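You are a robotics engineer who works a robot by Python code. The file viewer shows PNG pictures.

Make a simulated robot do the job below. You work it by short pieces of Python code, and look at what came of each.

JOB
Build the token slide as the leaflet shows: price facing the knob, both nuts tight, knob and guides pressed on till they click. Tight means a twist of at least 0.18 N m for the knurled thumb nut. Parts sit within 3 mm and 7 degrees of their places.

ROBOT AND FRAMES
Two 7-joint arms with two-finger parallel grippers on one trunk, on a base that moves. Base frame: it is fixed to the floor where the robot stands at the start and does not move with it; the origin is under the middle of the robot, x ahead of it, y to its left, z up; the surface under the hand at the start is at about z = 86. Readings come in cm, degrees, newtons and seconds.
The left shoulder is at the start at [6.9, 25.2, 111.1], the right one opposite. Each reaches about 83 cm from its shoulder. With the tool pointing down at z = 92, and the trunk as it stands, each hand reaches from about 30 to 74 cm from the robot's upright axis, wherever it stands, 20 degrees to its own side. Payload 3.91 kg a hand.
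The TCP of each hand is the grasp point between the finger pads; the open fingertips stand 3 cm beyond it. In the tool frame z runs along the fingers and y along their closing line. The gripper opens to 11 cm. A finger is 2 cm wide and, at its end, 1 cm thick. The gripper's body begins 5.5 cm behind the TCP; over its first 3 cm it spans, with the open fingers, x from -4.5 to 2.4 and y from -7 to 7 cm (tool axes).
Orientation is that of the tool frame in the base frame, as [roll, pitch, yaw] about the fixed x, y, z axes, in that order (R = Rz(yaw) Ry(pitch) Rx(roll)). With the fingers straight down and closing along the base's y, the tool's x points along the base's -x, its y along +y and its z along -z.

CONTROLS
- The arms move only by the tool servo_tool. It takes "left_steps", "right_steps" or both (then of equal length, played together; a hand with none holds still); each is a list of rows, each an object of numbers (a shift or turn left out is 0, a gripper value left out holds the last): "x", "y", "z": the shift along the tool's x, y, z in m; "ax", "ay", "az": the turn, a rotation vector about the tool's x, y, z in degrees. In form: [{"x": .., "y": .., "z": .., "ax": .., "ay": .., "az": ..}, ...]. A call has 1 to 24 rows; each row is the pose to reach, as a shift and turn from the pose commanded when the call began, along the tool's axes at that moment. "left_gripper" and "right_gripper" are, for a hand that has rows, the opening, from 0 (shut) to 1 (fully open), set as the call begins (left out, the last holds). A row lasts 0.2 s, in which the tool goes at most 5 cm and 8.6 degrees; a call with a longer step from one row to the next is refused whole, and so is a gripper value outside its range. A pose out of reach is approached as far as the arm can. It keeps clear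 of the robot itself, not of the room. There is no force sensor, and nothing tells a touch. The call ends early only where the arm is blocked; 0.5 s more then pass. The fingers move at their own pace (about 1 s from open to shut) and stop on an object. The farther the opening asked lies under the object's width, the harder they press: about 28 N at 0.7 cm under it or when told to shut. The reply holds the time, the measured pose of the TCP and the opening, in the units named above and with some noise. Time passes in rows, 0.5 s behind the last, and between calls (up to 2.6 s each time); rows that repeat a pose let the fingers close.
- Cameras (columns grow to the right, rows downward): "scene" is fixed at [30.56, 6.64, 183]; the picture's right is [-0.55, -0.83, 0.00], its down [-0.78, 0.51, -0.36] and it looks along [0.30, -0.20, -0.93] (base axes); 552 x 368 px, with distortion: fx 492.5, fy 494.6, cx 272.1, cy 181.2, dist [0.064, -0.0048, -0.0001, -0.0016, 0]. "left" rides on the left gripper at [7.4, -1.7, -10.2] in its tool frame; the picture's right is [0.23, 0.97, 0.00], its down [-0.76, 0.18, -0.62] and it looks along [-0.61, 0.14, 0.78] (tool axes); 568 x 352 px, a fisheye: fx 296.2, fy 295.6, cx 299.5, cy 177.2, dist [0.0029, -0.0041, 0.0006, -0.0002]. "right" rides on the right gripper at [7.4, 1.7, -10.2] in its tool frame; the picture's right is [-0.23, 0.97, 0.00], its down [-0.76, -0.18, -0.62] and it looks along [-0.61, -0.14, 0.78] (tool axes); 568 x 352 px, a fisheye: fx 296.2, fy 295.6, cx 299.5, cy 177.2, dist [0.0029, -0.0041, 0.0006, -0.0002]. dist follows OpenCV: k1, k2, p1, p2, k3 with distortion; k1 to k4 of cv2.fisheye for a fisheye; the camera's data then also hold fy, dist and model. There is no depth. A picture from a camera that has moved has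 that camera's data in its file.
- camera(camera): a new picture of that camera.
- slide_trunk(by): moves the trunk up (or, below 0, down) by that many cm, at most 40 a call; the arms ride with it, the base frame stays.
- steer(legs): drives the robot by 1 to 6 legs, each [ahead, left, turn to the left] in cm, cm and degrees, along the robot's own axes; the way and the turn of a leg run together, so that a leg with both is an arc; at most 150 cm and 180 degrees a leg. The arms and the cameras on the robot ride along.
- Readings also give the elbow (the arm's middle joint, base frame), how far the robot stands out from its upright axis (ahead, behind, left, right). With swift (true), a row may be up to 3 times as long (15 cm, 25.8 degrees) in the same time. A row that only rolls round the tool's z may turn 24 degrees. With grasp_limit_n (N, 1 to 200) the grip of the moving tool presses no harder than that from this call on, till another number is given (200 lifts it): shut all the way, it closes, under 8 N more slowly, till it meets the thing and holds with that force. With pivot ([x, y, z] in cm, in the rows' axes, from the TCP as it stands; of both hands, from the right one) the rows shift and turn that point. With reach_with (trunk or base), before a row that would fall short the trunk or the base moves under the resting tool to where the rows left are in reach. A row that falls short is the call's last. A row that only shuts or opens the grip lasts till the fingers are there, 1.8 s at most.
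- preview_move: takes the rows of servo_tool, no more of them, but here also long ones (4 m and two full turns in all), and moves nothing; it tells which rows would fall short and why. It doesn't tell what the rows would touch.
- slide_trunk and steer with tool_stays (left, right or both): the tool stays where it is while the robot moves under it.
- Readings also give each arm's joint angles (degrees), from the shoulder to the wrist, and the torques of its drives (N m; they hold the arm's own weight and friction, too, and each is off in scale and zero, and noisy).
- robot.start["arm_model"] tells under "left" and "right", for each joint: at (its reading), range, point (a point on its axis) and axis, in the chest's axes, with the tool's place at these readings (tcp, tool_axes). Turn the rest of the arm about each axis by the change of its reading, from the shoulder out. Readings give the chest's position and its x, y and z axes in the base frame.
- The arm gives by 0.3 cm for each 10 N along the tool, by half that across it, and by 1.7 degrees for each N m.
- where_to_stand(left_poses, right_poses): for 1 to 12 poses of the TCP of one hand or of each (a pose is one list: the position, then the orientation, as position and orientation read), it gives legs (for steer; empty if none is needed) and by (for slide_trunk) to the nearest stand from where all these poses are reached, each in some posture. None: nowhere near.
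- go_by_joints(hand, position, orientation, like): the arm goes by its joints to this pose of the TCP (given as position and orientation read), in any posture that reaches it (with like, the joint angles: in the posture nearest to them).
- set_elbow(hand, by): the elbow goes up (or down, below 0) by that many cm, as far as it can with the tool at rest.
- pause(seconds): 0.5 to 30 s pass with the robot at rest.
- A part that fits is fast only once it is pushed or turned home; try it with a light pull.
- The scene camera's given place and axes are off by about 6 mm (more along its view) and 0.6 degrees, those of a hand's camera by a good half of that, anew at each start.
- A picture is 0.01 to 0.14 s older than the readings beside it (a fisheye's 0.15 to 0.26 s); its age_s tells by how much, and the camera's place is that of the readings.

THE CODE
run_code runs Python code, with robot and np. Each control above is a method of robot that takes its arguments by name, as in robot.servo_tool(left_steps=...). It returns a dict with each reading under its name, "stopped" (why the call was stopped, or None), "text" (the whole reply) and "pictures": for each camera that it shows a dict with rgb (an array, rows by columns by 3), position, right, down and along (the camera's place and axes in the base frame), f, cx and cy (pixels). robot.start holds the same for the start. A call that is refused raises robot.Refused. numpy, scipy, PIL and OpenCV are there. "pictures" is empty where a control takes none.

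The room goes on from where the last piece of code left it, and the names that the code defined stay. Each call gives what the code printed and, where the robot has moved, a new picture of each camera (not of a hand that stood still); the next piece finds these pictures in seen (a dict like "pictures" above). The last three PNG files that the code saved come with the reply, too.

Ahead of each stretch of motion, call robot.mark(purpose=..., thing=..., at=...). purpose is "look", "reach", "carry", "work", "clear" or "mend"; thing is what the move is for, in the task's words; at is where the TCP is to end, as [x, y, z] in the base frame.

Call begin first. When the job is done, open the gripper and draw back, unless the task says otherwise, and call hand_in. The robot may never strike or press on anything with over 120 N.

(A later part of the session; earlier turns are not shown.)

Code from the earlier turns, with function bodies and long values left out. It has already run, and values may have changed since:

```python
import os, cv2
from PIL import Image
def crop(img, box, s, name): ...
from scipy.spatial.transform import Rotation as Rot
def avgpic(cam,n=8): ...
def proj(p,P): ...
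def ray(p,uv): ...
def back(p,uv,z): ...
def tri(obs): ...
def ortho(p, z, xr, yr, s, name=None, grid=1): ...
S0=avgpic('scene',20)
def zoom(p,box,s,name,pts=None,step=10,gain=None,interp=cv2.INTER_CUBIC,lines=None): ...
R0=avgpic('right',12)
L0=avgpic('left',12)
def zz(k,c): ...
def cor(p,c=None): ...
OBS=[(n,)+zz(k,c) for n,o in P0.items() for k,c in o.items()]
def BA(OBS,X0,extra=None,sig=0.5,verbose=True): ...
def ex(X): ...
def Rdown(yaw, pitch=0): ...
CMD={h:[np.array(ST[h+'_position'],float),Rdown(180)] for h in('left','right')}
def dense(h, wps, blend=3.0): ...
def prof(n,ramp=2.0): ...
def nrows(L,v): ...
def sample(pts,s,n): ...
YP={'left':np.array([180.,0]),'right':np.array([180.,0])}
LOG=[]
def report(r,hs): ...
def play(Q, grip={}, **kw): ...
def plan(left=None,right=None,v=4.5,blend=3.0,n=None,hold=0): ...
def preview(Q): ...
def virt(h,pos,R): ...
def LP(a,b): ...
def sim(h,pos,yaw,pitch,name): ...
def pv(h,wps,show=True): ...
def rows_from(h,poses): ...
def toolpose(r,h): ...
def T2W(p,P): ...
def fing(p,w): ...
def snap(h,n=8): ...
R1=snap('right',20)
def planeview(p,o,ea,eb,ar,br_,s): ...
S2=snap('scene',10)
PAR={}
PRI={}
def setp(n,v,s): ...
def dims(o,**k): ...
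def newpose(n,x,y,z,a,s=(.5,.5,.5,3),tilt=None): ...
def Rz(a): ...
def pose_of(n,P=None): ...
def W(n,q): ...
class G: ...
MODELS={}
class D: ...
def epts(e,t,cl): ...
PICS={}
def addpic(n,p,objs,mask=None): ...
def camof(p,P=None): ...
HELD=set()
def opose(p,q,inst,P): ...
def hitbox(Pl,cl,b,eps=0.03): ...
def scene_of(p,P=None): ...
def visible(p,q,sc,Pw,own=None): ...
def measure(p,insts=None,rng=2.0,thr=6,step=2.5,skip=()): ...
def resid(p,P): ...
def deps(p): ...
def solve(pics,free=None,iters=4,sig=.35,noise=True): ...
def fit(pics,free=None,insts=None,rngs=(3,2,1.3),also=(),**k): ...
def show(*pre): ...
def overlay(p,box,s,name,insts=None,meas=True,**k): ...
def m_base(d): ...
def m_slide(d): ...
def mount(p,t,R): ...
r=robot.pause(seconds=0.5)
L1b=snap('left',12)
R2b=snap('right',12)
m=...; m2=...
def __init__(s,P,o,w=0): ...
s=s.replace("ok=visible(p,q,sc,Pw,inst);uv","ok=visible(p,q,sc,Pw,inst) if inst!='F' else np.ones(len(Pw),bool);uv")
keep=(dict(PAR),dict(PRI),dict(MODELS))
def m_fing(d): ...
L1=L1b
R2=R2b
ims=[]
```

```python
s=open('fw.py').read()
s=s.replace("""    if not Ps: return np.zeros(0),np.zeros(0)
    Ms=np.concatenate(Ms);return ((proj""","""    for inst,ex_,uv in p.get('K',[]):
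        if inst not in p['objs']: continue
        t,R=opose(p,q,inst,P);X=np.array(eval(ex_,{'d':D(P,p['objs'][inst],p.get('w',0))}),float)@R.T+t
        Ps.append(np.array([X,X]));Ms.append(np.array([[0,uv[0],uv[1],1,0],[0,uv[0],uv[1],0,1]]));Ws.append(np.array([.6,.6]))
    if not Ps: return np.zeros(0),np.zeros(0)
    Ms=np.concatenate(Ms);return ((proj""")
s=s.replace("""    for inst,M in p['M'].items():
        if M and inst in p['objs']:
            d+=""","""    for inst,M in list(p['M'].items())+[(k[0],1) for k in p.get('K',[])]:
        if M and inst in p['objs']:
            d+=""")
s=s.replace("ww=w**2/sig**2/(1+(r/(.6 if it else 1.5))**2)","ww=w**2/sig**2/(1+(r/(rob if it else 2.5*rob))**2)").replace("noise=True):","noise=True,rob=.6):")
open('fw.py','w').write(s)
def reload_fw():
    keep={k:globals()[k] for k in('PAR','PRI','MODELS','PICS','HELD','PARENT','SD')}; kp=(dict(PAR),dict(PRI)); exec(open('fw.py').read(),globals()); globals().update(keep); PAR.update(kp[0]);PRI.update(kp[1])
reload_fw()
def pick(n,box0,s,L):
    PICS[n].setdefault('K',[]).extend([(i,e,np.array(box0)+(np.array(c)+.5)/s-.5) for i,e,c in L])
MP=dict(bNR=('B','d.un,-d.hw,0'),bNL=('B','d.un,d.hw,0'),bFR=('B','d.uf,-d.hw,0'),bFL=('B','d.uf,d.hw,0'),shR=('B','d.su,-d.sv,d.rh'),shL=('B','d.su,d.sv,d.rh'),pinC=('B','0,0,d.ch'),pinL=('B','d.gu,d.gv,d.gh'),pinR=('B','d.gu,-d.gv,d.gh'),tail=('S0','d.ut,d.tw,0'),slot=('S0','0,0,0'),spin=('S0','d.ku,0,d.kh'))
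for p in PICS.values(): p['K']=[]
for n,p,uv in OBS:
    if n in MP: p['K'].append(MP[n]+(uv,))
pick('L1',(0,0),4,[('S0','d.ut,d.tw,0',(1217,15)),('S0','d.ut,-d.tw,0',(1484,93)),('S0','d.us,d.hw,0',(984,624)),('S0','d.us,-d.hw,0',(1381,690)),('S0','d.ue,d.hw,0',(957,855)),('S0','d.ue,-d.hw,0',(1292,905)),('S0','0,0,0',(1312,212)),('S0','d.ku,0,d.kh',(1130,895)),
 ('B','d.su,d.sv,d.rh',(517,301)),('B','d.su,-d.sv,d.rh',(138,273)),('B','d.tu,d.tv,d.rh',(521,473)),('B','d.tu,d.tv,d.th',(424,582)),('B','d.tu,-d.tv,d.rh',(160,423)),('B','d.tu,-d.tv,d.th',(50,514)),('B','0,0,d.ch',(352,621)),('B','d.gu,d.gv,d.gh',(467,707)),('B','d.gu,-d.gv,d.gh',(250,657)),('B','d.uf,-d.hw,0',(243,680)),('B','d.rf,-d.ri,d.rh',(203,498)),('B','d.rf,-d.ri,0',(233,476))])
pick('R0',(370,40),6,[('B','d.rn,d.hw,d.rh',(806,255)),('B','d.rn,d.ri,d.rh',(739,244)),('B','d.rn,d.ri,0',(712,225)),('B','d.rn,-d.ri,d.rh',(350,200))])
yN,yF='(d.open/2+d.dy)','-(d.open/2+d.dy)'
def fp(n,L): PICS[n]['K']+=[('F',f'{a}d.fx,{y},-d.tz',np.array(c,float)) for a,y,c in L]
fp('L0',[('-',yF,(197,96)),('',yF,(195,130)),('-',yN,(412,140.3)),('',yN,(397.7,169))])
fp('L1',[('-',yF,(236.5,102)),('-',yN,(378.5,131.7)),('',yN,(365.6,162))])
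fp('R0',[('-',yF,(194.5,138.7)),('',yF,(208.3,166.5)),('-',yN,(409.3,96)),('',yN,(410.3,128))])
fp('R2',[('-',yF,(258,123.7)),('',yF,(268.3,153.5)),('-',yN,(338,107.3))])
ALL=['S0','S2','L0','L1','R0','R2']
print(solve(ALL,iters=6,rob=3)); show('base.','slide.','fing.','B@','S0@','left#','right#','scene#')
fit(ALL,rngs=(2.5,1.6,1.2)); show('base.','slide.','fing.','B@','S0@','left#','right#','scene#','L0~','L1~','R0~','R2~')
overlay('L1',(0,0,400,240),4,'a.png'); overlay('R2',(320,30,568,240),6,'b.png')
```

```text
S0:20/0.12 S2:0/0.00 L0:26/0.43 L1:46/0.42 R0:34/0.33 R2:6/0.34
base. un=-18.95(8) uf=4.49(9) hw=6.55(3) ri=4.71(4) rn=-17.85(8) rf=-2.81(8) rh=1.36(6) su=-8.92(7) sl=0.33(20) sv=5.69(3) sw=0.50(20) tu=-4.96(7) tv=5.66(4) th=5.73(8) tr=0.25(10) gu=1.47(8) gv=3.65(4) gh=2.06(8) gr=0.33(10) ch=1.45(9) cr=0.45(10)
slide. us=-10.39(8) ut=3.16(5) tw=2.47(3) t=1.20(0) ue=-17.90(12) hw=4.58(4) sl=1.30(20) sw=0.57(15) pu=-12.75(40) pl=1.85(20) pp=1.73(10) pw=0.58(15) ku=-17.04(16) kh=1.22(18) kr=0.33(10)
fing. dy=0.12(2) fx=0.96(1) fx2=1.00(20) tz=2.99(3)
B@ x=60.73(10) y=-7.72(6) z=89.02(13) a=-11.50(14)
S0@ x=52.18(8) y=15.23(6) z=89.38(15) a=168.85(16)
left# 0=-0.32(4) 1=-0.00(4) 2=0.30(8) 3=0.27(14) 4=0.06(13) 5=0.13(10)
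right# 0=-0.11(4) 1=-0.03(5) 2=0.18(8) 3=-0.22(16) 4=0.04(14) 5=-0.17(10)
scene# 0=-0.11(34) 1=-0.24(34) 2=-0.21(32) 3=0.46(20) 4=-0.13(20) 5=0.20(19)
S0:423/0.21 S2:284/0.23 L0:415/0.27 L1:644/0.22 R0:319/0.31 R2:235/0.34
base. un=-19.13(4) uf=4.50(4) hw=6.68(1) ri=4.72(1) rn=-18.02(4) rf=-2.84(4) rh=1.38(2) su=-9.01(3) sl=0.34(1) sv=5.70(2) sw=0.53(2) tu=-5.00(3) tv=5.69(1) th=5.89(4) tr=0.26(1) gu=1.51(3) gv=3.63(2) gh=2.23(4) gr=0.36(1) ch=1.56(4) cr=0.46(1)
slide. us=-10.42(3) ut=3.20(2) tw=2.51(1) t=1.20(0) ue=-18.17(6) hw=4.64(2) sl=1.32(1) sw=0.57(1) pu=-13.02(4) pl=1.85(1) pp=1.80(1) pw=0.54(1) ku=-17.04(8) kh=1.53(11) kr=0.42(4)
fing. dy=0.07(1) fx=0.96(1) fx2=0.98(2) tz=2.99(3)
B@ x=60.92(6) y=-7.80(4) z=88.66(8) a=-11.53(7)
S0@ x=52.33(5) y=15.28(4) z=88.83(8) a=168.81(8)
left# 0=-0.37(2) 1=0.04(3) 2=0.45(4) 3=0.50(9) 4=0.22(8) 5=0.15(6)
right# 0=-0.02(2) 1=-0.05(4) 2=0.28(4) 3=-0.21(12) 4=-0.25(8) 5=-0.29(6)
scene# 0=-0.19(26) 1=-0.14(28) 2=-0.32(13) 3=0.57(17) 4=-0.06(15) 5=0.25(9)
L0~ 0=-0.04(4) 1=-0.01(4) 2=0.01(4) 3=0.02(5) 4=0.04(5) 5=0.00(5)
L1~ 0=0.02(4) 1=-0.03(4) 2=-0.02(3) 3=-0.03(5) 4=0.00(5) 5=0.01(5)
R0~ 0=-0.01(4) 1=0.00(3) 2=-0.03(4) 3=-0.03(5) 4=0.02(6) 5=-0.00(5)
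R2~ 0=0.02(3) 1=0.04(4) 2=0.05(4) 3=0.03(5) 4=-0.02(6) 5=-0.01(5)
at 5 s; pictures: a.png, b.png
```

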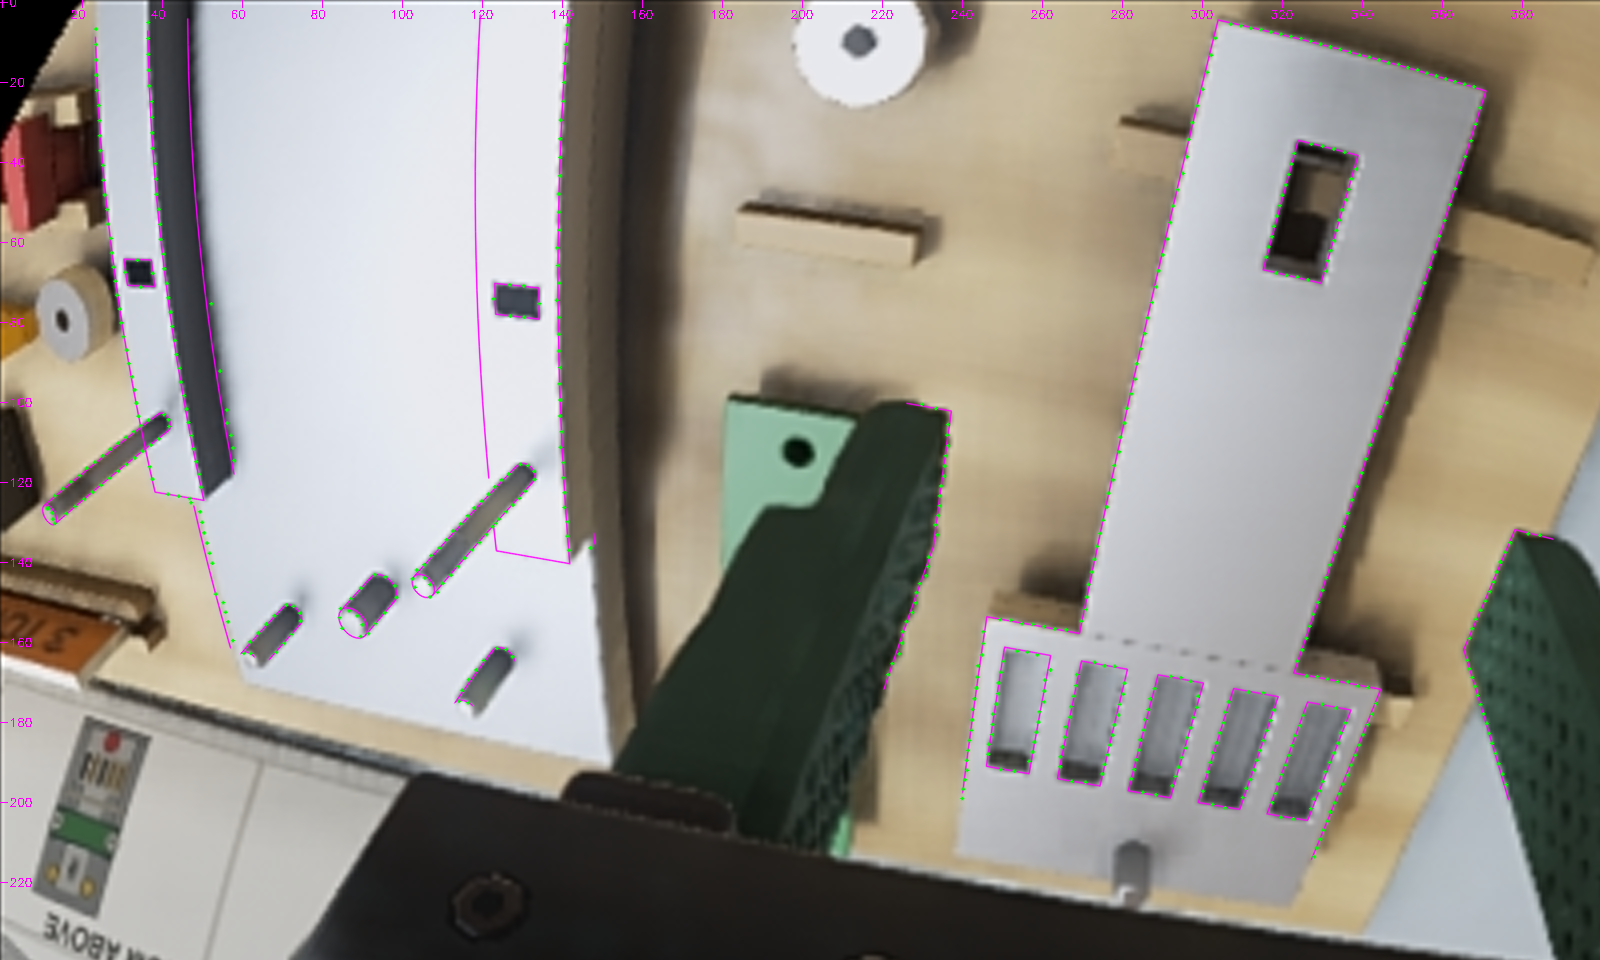

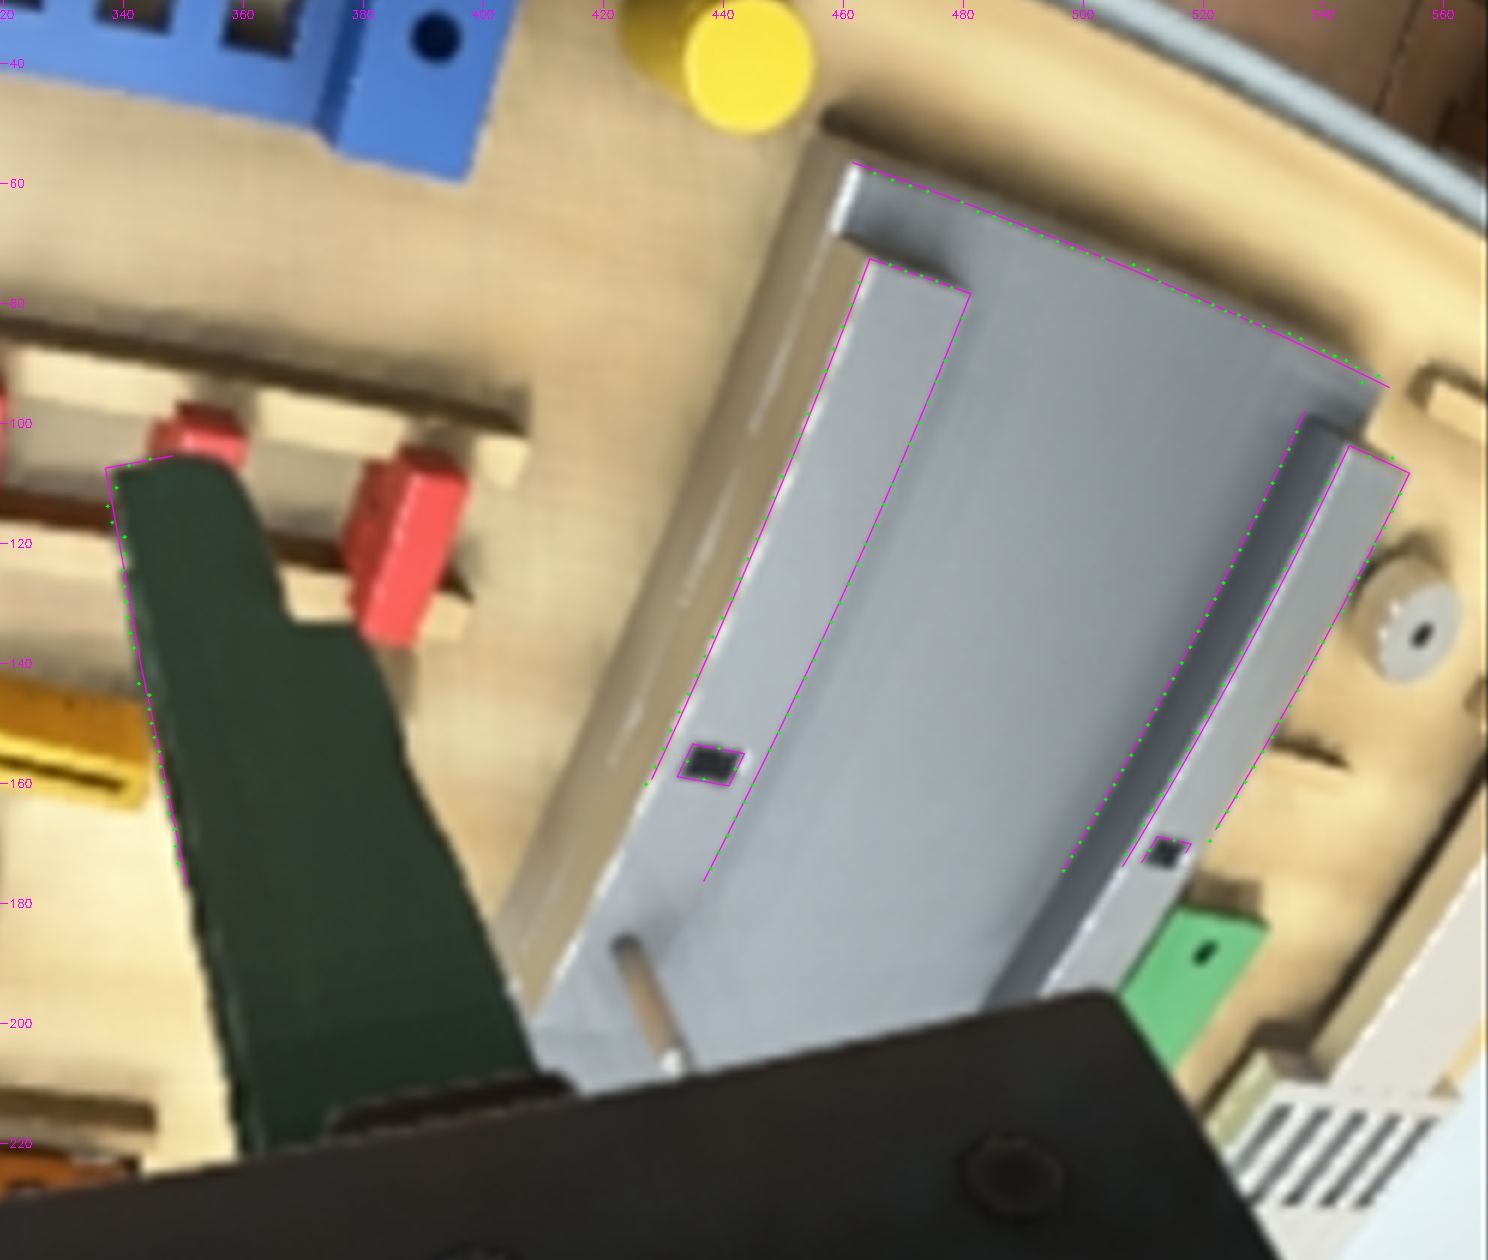

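```python
def m_slide(d):
    g=G(); g.box('tail',d.us,d.ut,-d.tw,d.tw,-d.t,0,skip='n',bot='n'); g.box('head',d.ue,d.us,-d.hw,d.hw,-d.t,0,skip='f',bot='f')
    g.line('shl',(d.us,d.tw,0),(d.us,d.hw,0)); g.line('shr',(d.us,-d.tw,0),(d.us,-d.hw,0))
    g.line('sbl',(d.us,d.tw,-d.t),(d.us,d.hw,-d.t)); g.line('sbr',(d.us,-d.tw,-d.t),(d.us,-d.hw,-d.t))
    g.rect('slot',-d.sl,d.sl,-d.sw,d.sw,0)
    for i in range(5): g.rect('pk%d'%i,d.pu-d.pl,d.pu+d.pl,(2-i)*d.pp-d.pw,(2-i)*d.pp+d.pw,0)
    g.cyl('kp',d.ku,0,0,d.kh,d.kr,bot=True); return g
MODELS['slide']=m_slide; setp('slide.t',1.25,.2)
fit(ALL,rngs=(1.6,1.2)); show('slide.','B@','S0@')
a=overlay('R0',(490,85,568,205),8,None,meas=False); b=overlay('L1',(235,140,355,230),8,None,meas=False)
Image.fromarray(np.hstack([a,np.pad(b,((0,a.shape[0]-b.shape[0]),(0,0),(0,0)))])).save('a.png')
def pockdepth(): 
    q=camof(PICS['L1']); 
    return [proj(q,W('S0',(-13.0-1.85,0,-z))) for z in(0,.6,.8,1.0)]
print(pockdepth()); print(W('S0',(-8.8,0,2.0)))
```

```text
S0:456/0.24 S2:291/0.24 L0:438/0.26 L1:725/0.28 R0:345/0.31 R2:237/0.40
slide. us=-10.43(3) ut=3.18(2) tw=2.50(1) t=1.14(3) ue=-18.19(6) hw=4.64(2) sl=1.32(1) sw=0.57(1) pu=-13.04(4) pl=1.85(1) pp=1.80(1) pw=0.54(1) ku=-17.05(8) kh=1.53(11) kr=0.42(4)
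B@ x=60.92(6) y=-7.81(4) z=88.66(7) a=-11.53(7)
S0@ x=52.33(5) y=15.29(4) z=88.80(8) a=168.79(8)
[array([286.924, 197.792]), array([287.096, 193.862]), array([287.153, 192.578]), array([287.21 , 191.307])]
[60.965 13.575 90.803]
at 5 s; pictures: a.png
```

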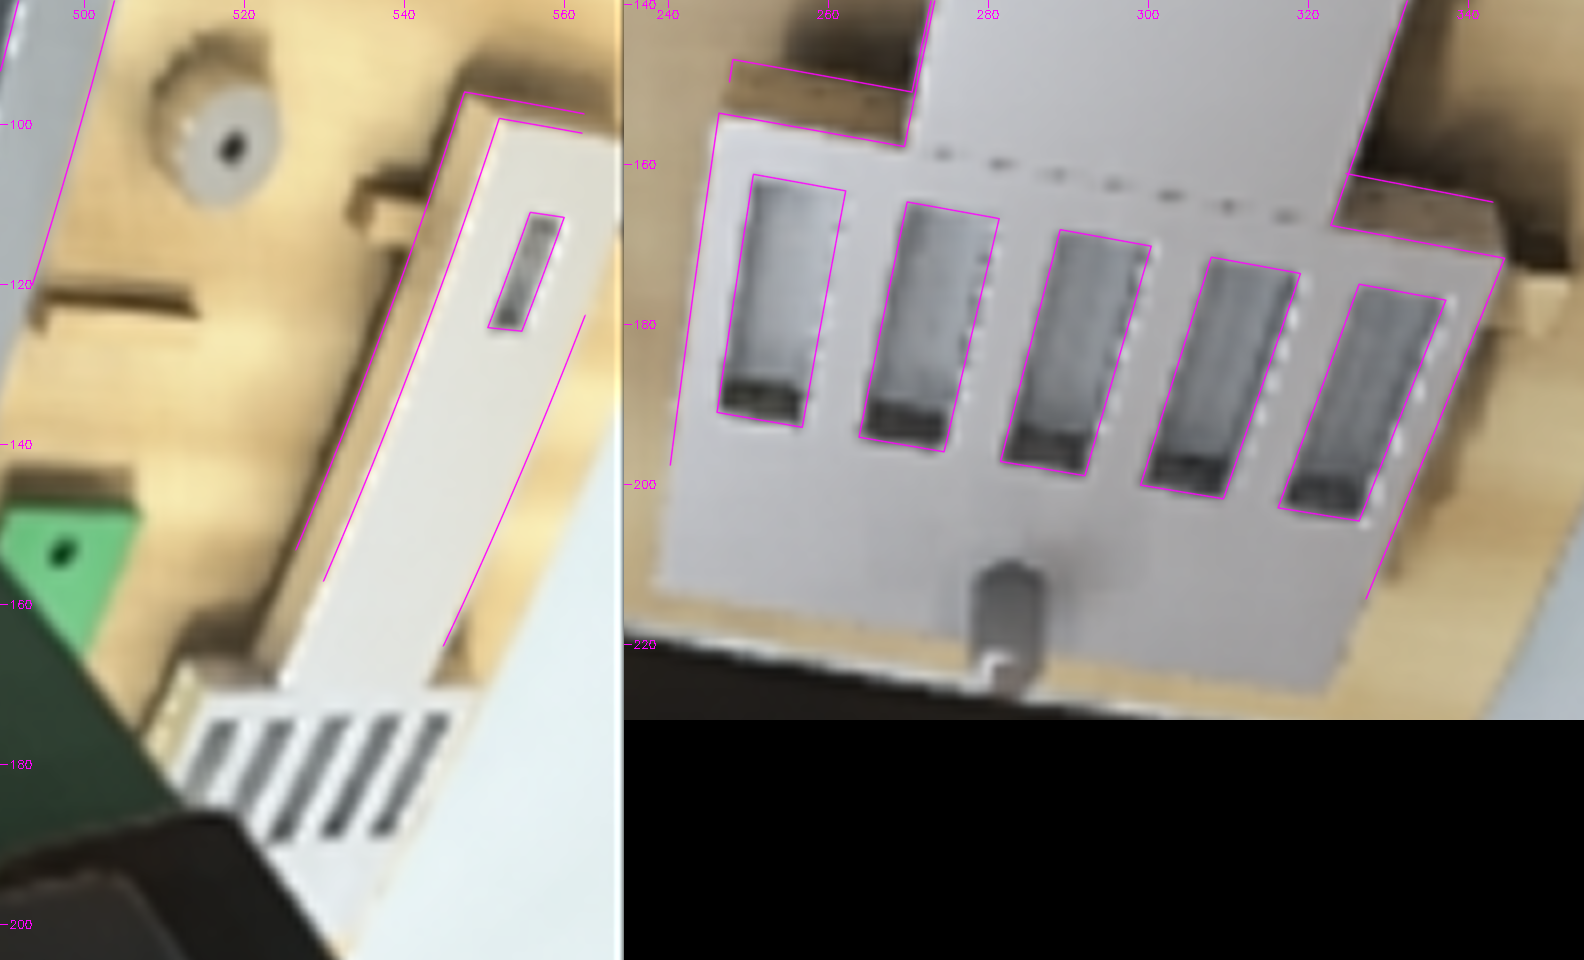

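```python
s=open('fw.py').read().replace("(-4.5,2.65,-7.3,7.3,-9,-5.3)","(-4.5,2.42,-7.2,7.2,-9,-5.5)"); open('fw.py','w').write(s); reload_fw()
def settle(hs=('left','right')):
    r=robot.pause(seconds=0.5); report(r,hs); LOG.append({k:v for k,v in r.items() if k!='pictures'}); return r
def take(n,h,objs,k=8,mask=None):
    p=snap(h,k); addpic(n,p,objs,mask); return p
g=W('S0',(-8.8,0,2.05)); yaw=PAR['S0@a']
robot.mark(purpose='reach',thing='slide',at=[round(float(v),1) for v in g])
r=play(plan(left=[(g+[0,0,4.5],yaw),(g,yaw)],v=2.5,blend=3)); settle(['left'])
take('L2','left',{'B':'base','S0':'slide'})
overlay('L2',(0,0,568,270),3,'a.png')
```

```text
t 7.0 stopped: None
  left pos [61.12, 13.37, 90.8] err [ 0.155 -0.205 -0.053] rot err [ 0.098 -0.02  -0.188] w 6.99 
    q [119.5, 21.9, -94.2, 71.5, 91.8, -86.5, 38.0] tq [20.61, -0.25, 8.25, -0.22, 0.11, 0.04, 0.07]
  > left joints allow a turn about the tool's z of: [210.0, -130.0]
  chest [5.14, 0.05, 112.3]
t 7.5 stopped: None
  left pos [61.1, 13.35, 90.82] err [ 0.135 -0.225 -0.033] rot err [-0.     0.    -0.188] w 6.99 
    q [119.5, 21.9, -94.1, 71.5, 91.9, -86.4, 38.1] tq [20.73, -0.07, 8.34, 0.19, 0.19, -0.02, 0.07]
  chest [5.14, 0.05, 112.3]
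at 8 s; pictures: scene, left, a.png
```

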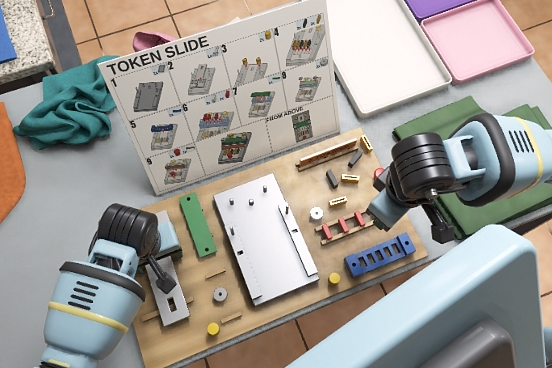

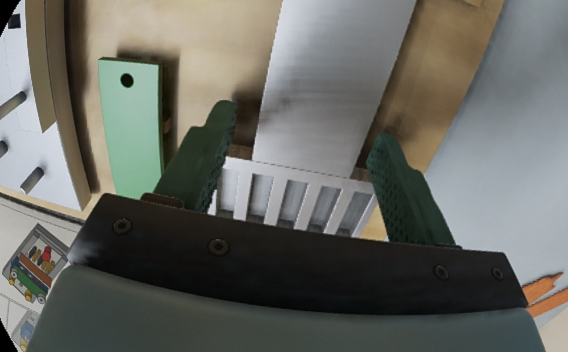

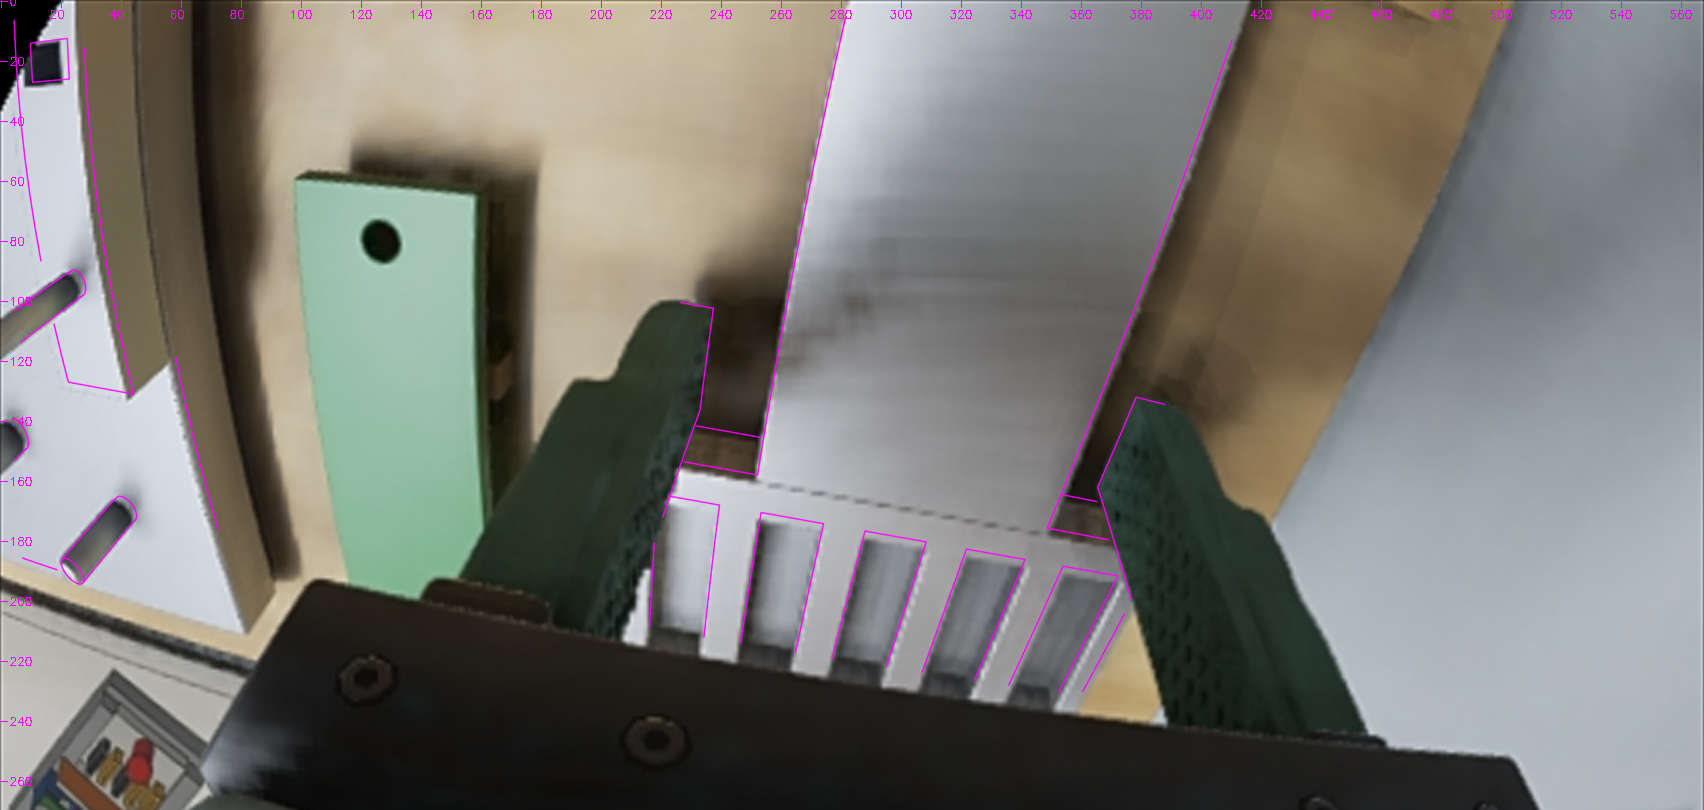

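```python
ALL.append('L2'); fit(['L2'],free=['L2~'],rngs=(4,3)); fit(ALL,rngs=(1.6,1.2)); show('base.','slide.','fing.','B@','S0@','left#','right#','L0~','L1~','L2~')
def rel(n,inst):
    p=PICS[n];q=camof(p);t,R=opose(p,q,inst,PAR);tt,TR=q['tool'];TR=TR@np.diag([-1.,1,-1]); Rr=TR.T@R
    return TR.T@(t-tt),np.degrees(np.arctan2(Rr[1,0],Rr[0,0]))
print(rel('L2','S0'))
def toolinfo(n):
    p=PICS[n];q=camof(p); print(n,'fit',q['tool'][0],'cam-fit',p['tool'][0]-q['tool'][0],'read-fit',p['read'][0]-q['tool'][0],'fit-cmd',q['tool'][0]-p['cmd'][0] if 'cmd' in p else '', 'rot fit-cmd',np.degrees((Rot.from_matrix(q['tool'][1])*p['cmd'][1].inv()).as_rotvec()) if 'cmd' in p else '')
for n in('L0','L1','L2','R0','R2'): toolinfo(n)
```

```text
L2:447/0.32
S0:455/0.25 S2:290/0.26 L0:473/0.25 L1:802/0.25 R0:382/0.37 R2:264/0.37 L2:438/0.24
base. un=-19.11(3) uf=4.49(3) hw=6.67(1) ri=4.69(1) rn=-17.99(3) rf=-2.85(3) rh=1.34(2) su=-9.00(2) sl=0.34(1) sv=5.70(2) sw=0.53(1) tu=-4.99(2) tv=5.68(1) th=5.83(3) tr=0.27(1) gu=1.50(2) gv=3.62(1) gh=2.22(2) gr=0.37(1) ch=1.52(4) cr=0.47(1)
slide. us=-10.41(2) ut=3.17(2) tw=2.49(1) t=1.15(2) ue=-18.17(4) hw=4.64(1) sl=1.32(1) sw=0.57(1) pu=-13.00(3) pl=1.85(1) pp=1.80(0) pw=0.54(0) ku=-17.04(5) kh=1.58(5) kr=0.47(2)
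fing. dy=0.06(1) fx=0.96(1) fx2=0.97(2) tz=2.99(3)
B@ x=60.90(5) y=-7.80(3) z=88.80(6) a=-11.55(6)
S0@ x=52.33(4) y=15.26(3) z=88.95(6) a=168.77(7)
left# 0=-0.35(2) 1=0.03(3) 2=0.46(4) 3=0.45(8) 4=0.16(6) 5=0.14(5)
right# 0=-0.05(2) 1=-0.07(3) 2=0.29(4) 3=-0.26(10) 4=-0.14(7) 5=-0.24(6)
L0~ 0=-0.03(3) 1=0.00(4) 2=0.02(4) 3=0.03(5) 4=0.03(5) 5=0.00(4)
L1~ 0=0.01(3) 1=-0.05(3) 2=0.04(3) 3=-0.03(5) 4=0.00(5) 5=-0.01(4)
L2~ 0=-0.02(3) 1=-0.01(3) 2=-0.09(3) 3=-0.02(5) 4=0.00(5) 5=0.02(4)
(array([-8.966,  0.065, -1.85 ]), np.float64(-179.8083466832266))
L0 fit [ 36.064   6.085 118.759] cam-fit [ 0.033 -0.003 -0.021] read-fit [-0.044  0.045  0.021] fit-cmd  rot fit-cmd 
L1 fit [ 54.2    13.549 101.092] cam-fit [-0.009  0.048 -0.038] read-fit [-0.04   0.021 -0.152] fit-cmd [0.2   0.049 0.092] rot fit-cmd [-0.082 -0.033 -0.031]
L2 fit [61.098 13.422 90.821] cam-fit [0.017 0.01  0.093] read-fit [ 0.002 -0.072 -0.001] fit-cmd [ 0.133 -0.153 -0.031] rot fit-cmd [-0.136 -0.106 -0.21 ]
R0 fit [ 36.89  -22.488 111.366] cam-fit [-0.007 -0.001  0.031] read-fit [ 0.01  -0.072 -0.046] fit-cmd  rot fit-cmd 
R2 fit [ 42.064 -24.856 102.958] cam-fit [-0.028 -0.053 -0.071] read-fit [-0.044 -0.114  0.032] fit-cmd [ 0.064  0.144 -0.042] rot fit-cmd [-0.134 -0.08   0.157]
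at 8 s; pictures: none, as the robot has not moved
```

```python
s=open('fw.py').read().replace("p['objs']['F']='fing'","""p['objs']['F']='fing'
        dd=np.r_[(p['read'][0]-p['tool'][0]),np.degrees((p['read'][1]*TR.inv()).as_rotvec())]
        for i,s in enumerate([.04]*3+[.05]*3): setp(f'{n}~{i}',dd[i]/2,s)"""); open('fw.py','w').write(s); reload_fw()
for n,p in PICS.items():
    if p['cam']!='scene':
        dd=np.r_[(p['read'][0]-p['tool'][0]),np.degrees((p['read'][1]*p['tool'][1].inv()).as_rotvec())]
        for i,sg in enumerate([.04]*3+[.05]*3): PRI[f'{n}~{i}']=(dd[i]/2,sg)
def grip(h,w,d=(0,0,0),n=1,**kw):
    q=np.r_[CMD[h][0]+d,YP[h]]; return play({h:np.array([q]*n)},grip={h:w},**kw)
r=grip('left',0,d=(0,0,.2))
assert 4.5<r['left_gripper_width']<5.1
take('L3','left',{'B':'base'},k=4)
t=W('B',(-8.95,0,1.2+2.05)); yb=PAR['B@a']; g=CMD['left'][0].copy()
Q=plan(left=[(g+[0,0,3],168.8),(g+[-.5,-1,9.3],160),(t+[.3,.8,8.2],yb+8),(t+[0,0,5],yb),(t+[0,0,2.3],yb)],v=3.8,blend=3)
print(Q['left']); preview(Q)
```

```text
t 8.4 stopped: None
  left pos [61.09, 13.49, 90.83] err [ 0.125 -0.085 -0.223] rot err [ 0.098 -0.02  -0.188] w 4.94 
    q [119.6, 22.0, -94.0, 71.6, 91.9, -86.7, 38.1] tq [20.04, -0.68, 8.21, -0.39, 0.07, 0.01, 0.01]
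  > left joints allow a turn about the tool's z of: [210.0, -130.0]
  chest [5.14, 0.05, 112.3]
[[ 60.965  13.575  92.561 168.793   0.   ]
 [ 60.811  13.268  95.933 166.094   0.   ]
 [ 60.486  12.596  98.834 160.095   0.   ]
 [ 60.145  11.858  99.733 153.363   0.   ]
 [ 59.81   11.123 100.136 146.63    0.   ]
 [ 59.477  10.389 100.304 139.898   0.   ]
 [ 59.146   9.657 100.336 133.165   0.   ]
 [ 58.815   8.925 100.332 126.433   0.   ]
 [ 58.484   8.193 100.328 119.701   0.   ]
 [ 58.154   7.461 100.324 112.968   0.   ]
 [ 57.823   6.729 100.32  106.236   0.   ]
 [ 57.492   5.996 100.316  99.503   0.   ]
 [ 57.161   5.264 100.312  92.771   0.   ]
 [ 56.83    4.532 100.308  86.039   0.   ]
 [ 56.499   3.8   100.304  79.306   0.   ]
 [ 56.168   3.068 100.3    72.574   0.   ]
 [ 55.837   2.336 100.296  65.841   0.   ]
 [ 55.506   1.604 100.292  59.109   0.   ]
 [ 55.175   0.872 100.288  52.377   0.   ]
 [ 54.845   0.139 100.284  45.644   0.   ]
 [ 54.514  -0.593 100.28   38.912   0.   ]
 [ 54.183  -1.325 100.276  32.179   0.   ]
 [ 53.852  -2.057 100.272  25.447   0.   ]
 [ 53.521  -2.789 100.261  18.715   0.   ]
 [ 53.192  -3.52  100.193  11.982   0.   ]
 [ 52.866  -4.248 100.016   5.25    0.   ]
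 [ 52.546  -4.972  99.636  -1.483   0.   ]
 [ 52.252  -5.677  98.378  -8.215   0.   ]
 [ 52.127  -6.011  95.485 -11.553   0.   ]
 [ 52.127  -6.011  94.354 -11.553   0.   ]]
30 rows; every row is in reach
at 8 s; pictures: scene, left
```

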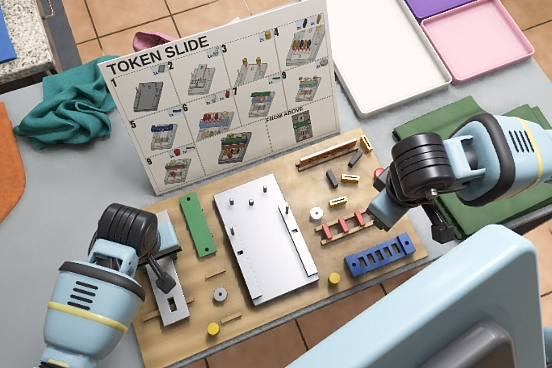

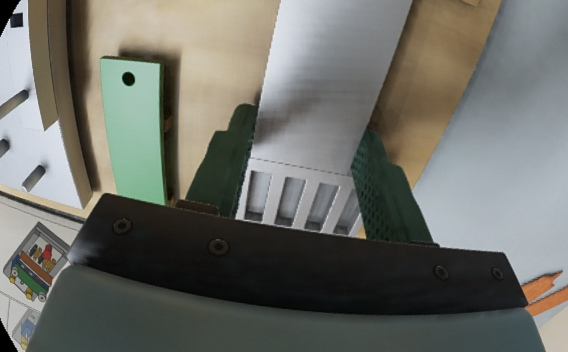

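```python
t=W('B',(-8.95,0,3.0)); g=CMD['left'][0].copy()
dy=np.r_[1.5,5,[8.4]*20,4,1.8]; f=np.cumsum(dy)/dy.sum()
z=np.r_[g[2]+np.array([1.5,4.3,6.8,8.2,8.8]),[99.9]*15,99.8,99.5,99.0,98.6]
xy=g[:2]+(t[:2]-g[:2])*(np.clip(f*1.08-.02,0,1))[:,None]
Q={'left':np.c_[xy,z,YP['left'][0]+(yb-YP['left'][0])*f,0*f]}
robot.mark(purpose='carry',thing='slide',at=[round(float(v),1) for v in t])
r=play(Q); settle()
newpose('SH',-8.96,0,-1.85,180,(.3,.1,.2,1),tilt=2); HELD.add('SH')
take('L4','left',{'B':'base','SH':'slide'}); take('R3','right',{'B':'base'})
overlay('L4',(0,0,568,270),3,'a.png')
```

```text
t 13.6 stopped: None
  left pos [52.28, -6.09, 98.56] err [ 0.153 -0.079 -0.04 ] rot err [ 0.196 -0.04   0.053] w 4.94 
    q [124.7, -0.2, -85.9, 71.7, 94.0, -95.7, -119.3] tq [19.81, 0.21, 9.4, -0.7, 0.03, 0.1, 0.04]
  > left joints allow a turn about the tool's z of: [50.0, -290.0]
  chest [5.18, -0.01, 111.81]
t 14.1 stopped: None
  left pos [52.27, -6.13, 98.53] err [ 0.143 -0.119 -0.07 ] rot err [ 0.196 -0.04   0.053] w 4.94 
    q [124.7, -0.2, -85.9, 71.7, 94.0, -95.7, -119.2] tq [20.34, 0.27, 9.91, -0.73, 0.1, 0.01, 0.02]
  right pos [42.05, -24.97, 102.98] err [ 0.05  0.03 -0.02] rot err [-0.197 -0.035  0.2  ] w 3.83 
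    q [125.7, 55.8, -76.7, 120.9, -77.1, 104.1, -122.9] tq [13.83, -1.37, 7.21, -2.02, -0.23, 0.15, -0.12]
  chest [5.18, -0.01, 111.81]
at 14 s; pictures: scene, left, a.png
```

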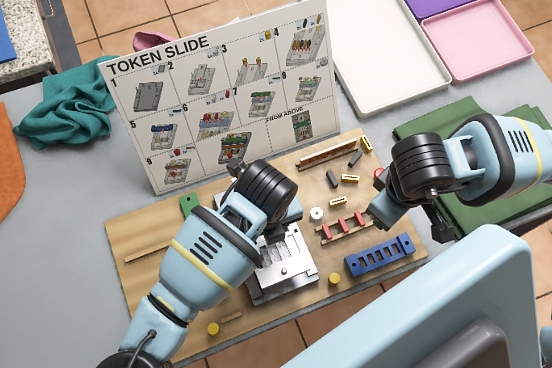

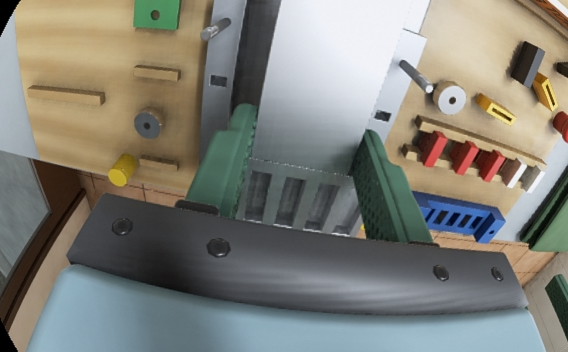

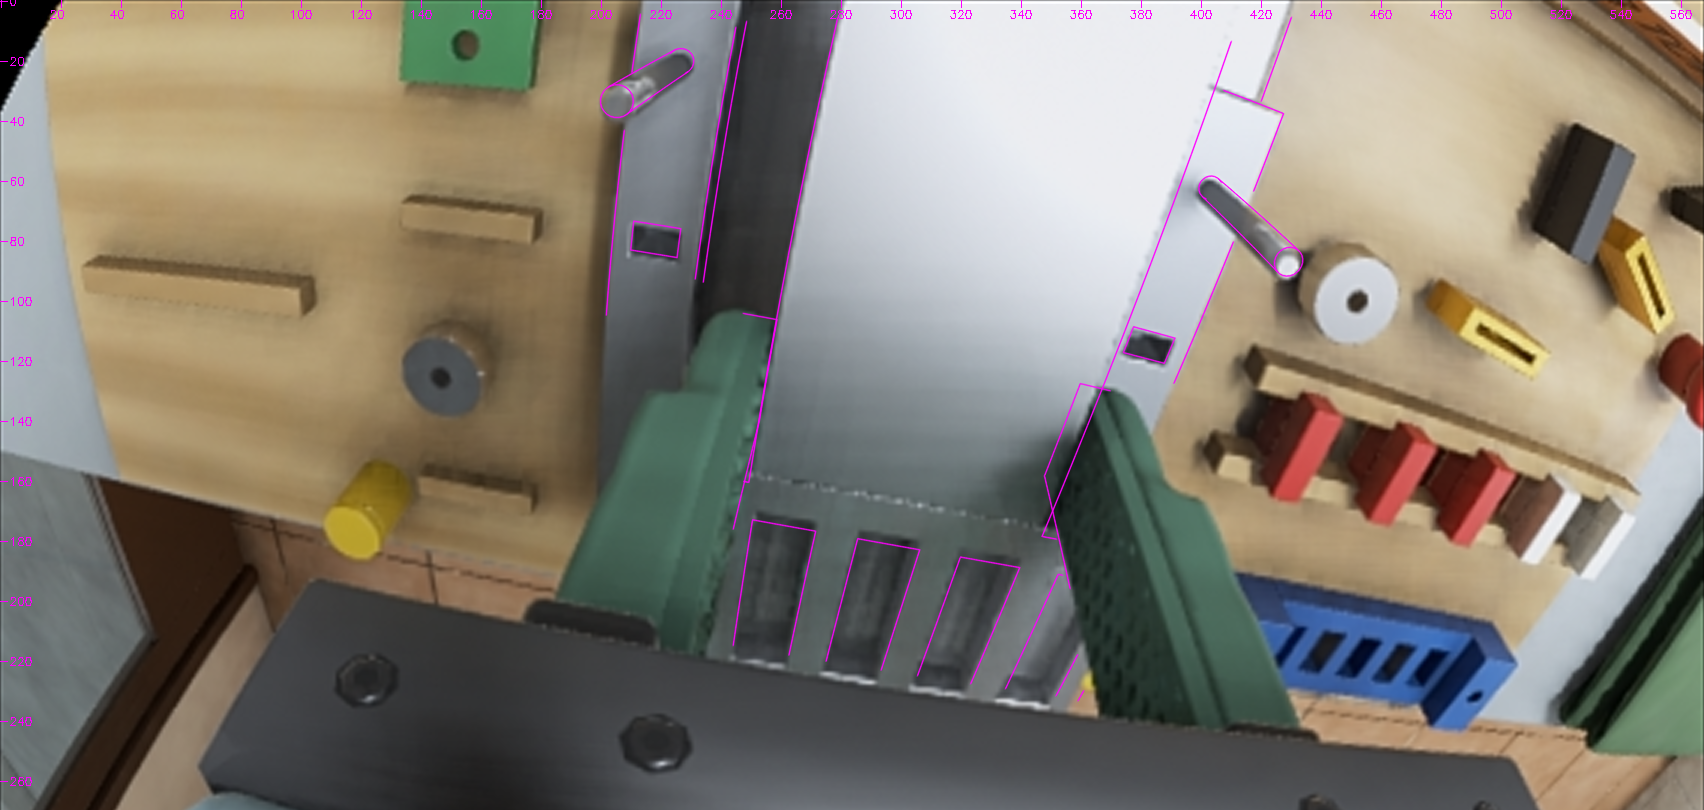

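```python
PICS['L4']['objs'].pop('F')
# a held part as seen by the other cameras: through the holding hand's tool pose in that hand's picture
s=open('fw.py').read()
s=s.replace("tt,TR=q['tool'];TR=TR@np.diag([-1.,1,-1]);return tt+TR@t,TR@R","tt,TR=(camof(PICS[p['via'][inst]],P) if inst in p.get('via',{}) else q)['tool'];TR=TR@np.diag([-1.,1,-1]);return tt+TR@t,TR@R")
s=s.replace("d=[p['cam']+'#',p['name']+'~']","d=[p['cam']+'#',p['name']+'~']+[v+'~' for v in p.get('via',{}).values()]")
open('fw.py','w').write(s); reload_fw()
PICS['R3']['objs']['SH']='slide'; PICS['R3']['via']={'SH':'L4'}
take('S3','scene',{'B':'base','SH':'slide'},mask=[[(100,368),(160,255),(228,160),(262,155),(306,185),(306,222),(262,246),(255,275),(170,368)]]); PICS['S3']['via']={'SH':'L4'}
ALL+=['L4','R3','S3']
fit(['L4','R3','S3'],free=['SH@'],rngs=(3,2)); fit(ALL,rngs=(1.5,1.2)); show('SH@','B@','left#','right#','slide.')
def inB(n,inst,ref='B'):
    p=PICS[n];q=camof(p);t,R=opose(p,q,inst,PAR);tb,Rb=pose_of(ref); Rr=Rb.T@R
    return Rb.T@(t-tb),np.degrees(Rot.from_matrix(Rr).as_euler('xyz'))
print('slide in base',inB('L4','SH')); toolinfo('L4')
a=overlay('R3',(400,40,568,220),5,None); b=overlay('S3',(220,190,340,310),7,None)
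Image.fromarray(np.hstack([a,np.pad(b,((0,a.shape[0]-b.shape[0]),(0,0),(0,0)))])).save('a.png')
```

```text
L4:341/0.37 R3:371/0.57 S3:174/0.32
S0:456/0.26 S2:289/0.24 L0:469/0.25 L1:797/0.24 R0:378/0.38 R2:265/0.38 L2:439/0.29 L4:338/0.34 R3:364/0.42 S3:170/0.23
SH@ x=-8.99(3) y=0.02(2) z=-2.10(6) a=179.98(8) p=0.02(17) q=0.15(21)
B@ x=60.86(3) y=-7.83(2) z=88.76(5) a=-11.54(5)
left# 0=-0.34(1) 1=0.06(2) 2=0.45(3) 3=0.55(6) 4=0.11(5) 5=0.13(4)
right# 0=-0.04(2) 1=-0.07(3) 2=0.28(4) 3=-0.26(8) 4=-0.14(6) 5=-0.22(5)
slide. us=-10.41(2) ut=3.17(2) tw=2.49(1) t=1.15(2) ue=-18.19(3) hw=4.64(1) sl=1.32(1) sw=0.57(1) pu=-13.01(2) pl=1.84(1) pp=1.80(0) pw=0.54(0) ku=-17.02(3) kh=1.60(4) kr=0.48(1)
slide in base (array([ 0.236, -0.058,  7.645]), array([0.204, 0.085, 0.02 ]))
L4 fit [52.264 -6.135 98.498] cam-fit [-0.076  0.102 -0.036] read-fit [0.006 0.005 0.032] fit-cmd [ 0.137 -0.124 -0.102] rot fit-cmd [ 0.171 -0.106  0.055]
at 14 s; pictures: a.png
```

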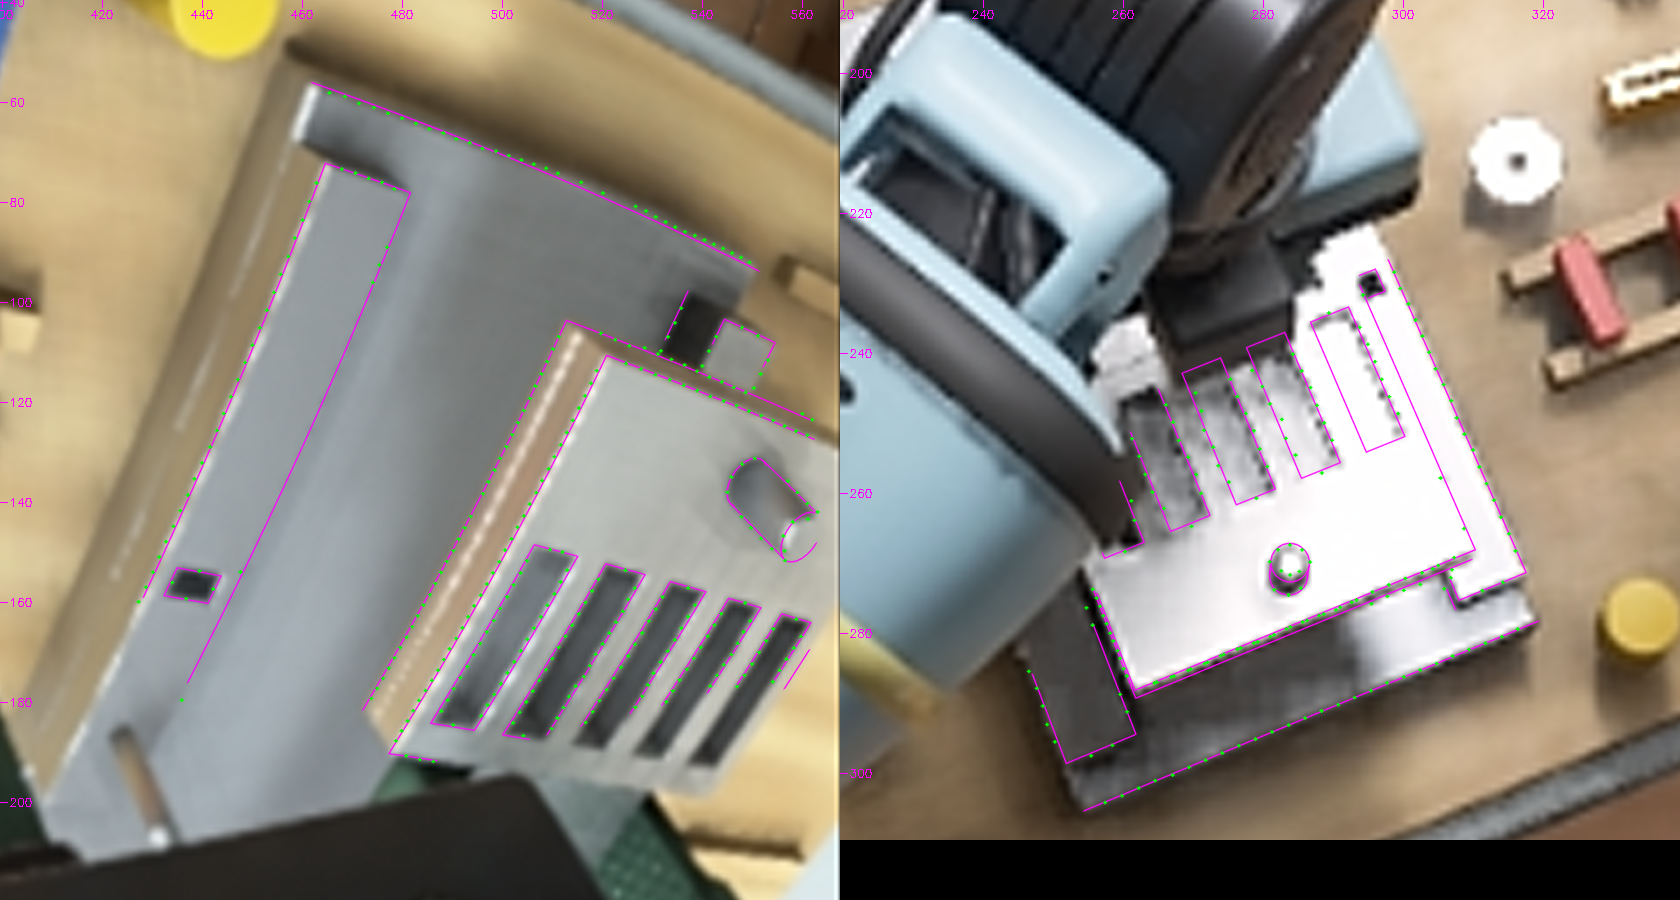

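```python
RB=lambda: pose_of('B')[1]
c=CMD['left'][0]+RB()@np.array([-.2,.06,-4.55])
r=play(plan(left=[(c+[0,0,2],yb),(c,yb)],v=1.8)); settle(['left'])
def heldpics(n,h,objs,inst,other=None,scene=None):
    p=take(n,h,objs); p['objs'].pop('F'); L=[n]
    if other: q=take(other,'right' if h=='left' else 'left',objs); q['via']={inst:n}; L.append(other)
    if scene: q=take(scene[0],'scene',objs,mask=scene[1]); q['via']={inst:n}; L.append(scene[0])
    return L
N=heldpics('L5','left',{'B':'base','SH':'slide'},'SH','R4')
fit(N,free=[],rngs=(3,2,1.3)); print(solve(ALL+N)); ALL+=['L5']; print('slide in base',inB('L5','SH')); toolinfo('L5'); show('SH@','B@')
a=overlay('R4',(400,40,568,220),4,None); b=overlay('L5',(140,0,500,240),3,None)
Image.fromarray(np.hstack([a,b])).save('a.png')
```

```text
t 15.3 stopped: None
  left pos [51.97, -5.98, 93.9] err [ 0.027 -0.068 -0.15 ] rot err [0.216 0.058 0.153] w 4.94 
    q [120.4, 0.5, -88.9, 73.5, 91.1, -91.7, -118.4] tq [20.63, -0.69, 10.04, -0.66, 0.08, 0.01, -0.02]
  > left joints allow a turn about the tool's z of: [50.0, -290.0]
  chest [5.25, 0.01, 112.11]
t 15.8 stopped: None
  left pos [51.97, -5.98, 93.94] err [ 0.027 -0.068 -0.11 ] rot err [ 0.196 -0.04   0.153] w 4.94 
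    q [120.4, 0.5, -88.8, 73.5, 91.1, -91.7, -118.4] tq [20.72, -0.25, 9.89, 0.08, 0.08, -0.02, 0.01]
  chest [5.24, 0.01, 112.11]
L5:415/0.38 R4:444/0.40
S0:456/0.27 S2:289/0.25 L0:469/0.26 L1:797/0.25 R0:378/0.39 R2:265/0.43 L2:439/0.29 L4:338/0.32 R3:364/0.41 S3:170/0.23 L5:415/0.32 R4:444/0.37
slide in base (array([0.041, 0.023, 3.132]), array([0.297, 0.181, 0.105]))
L5 fit [52.05  -6.012 93.978] cam-fit [-0.052  0.133  0.079] read-fit [-0.08   0.032 -0.038] fit-cmd [ 0.107 -0.1   -0.072] rot fit-cmd [ 0.177 -0.026  0.125]
SH@ x=-9.01(2) y=0.01(1) z=-2.08(5) a=180.00(6) p=0.12(12) q=0.17(14)
B@ x=60.83(3) y=-7.82(2) z=88.76(4) a=-11.53(5)
at 16 s; pictures: scene, left, a.png
```

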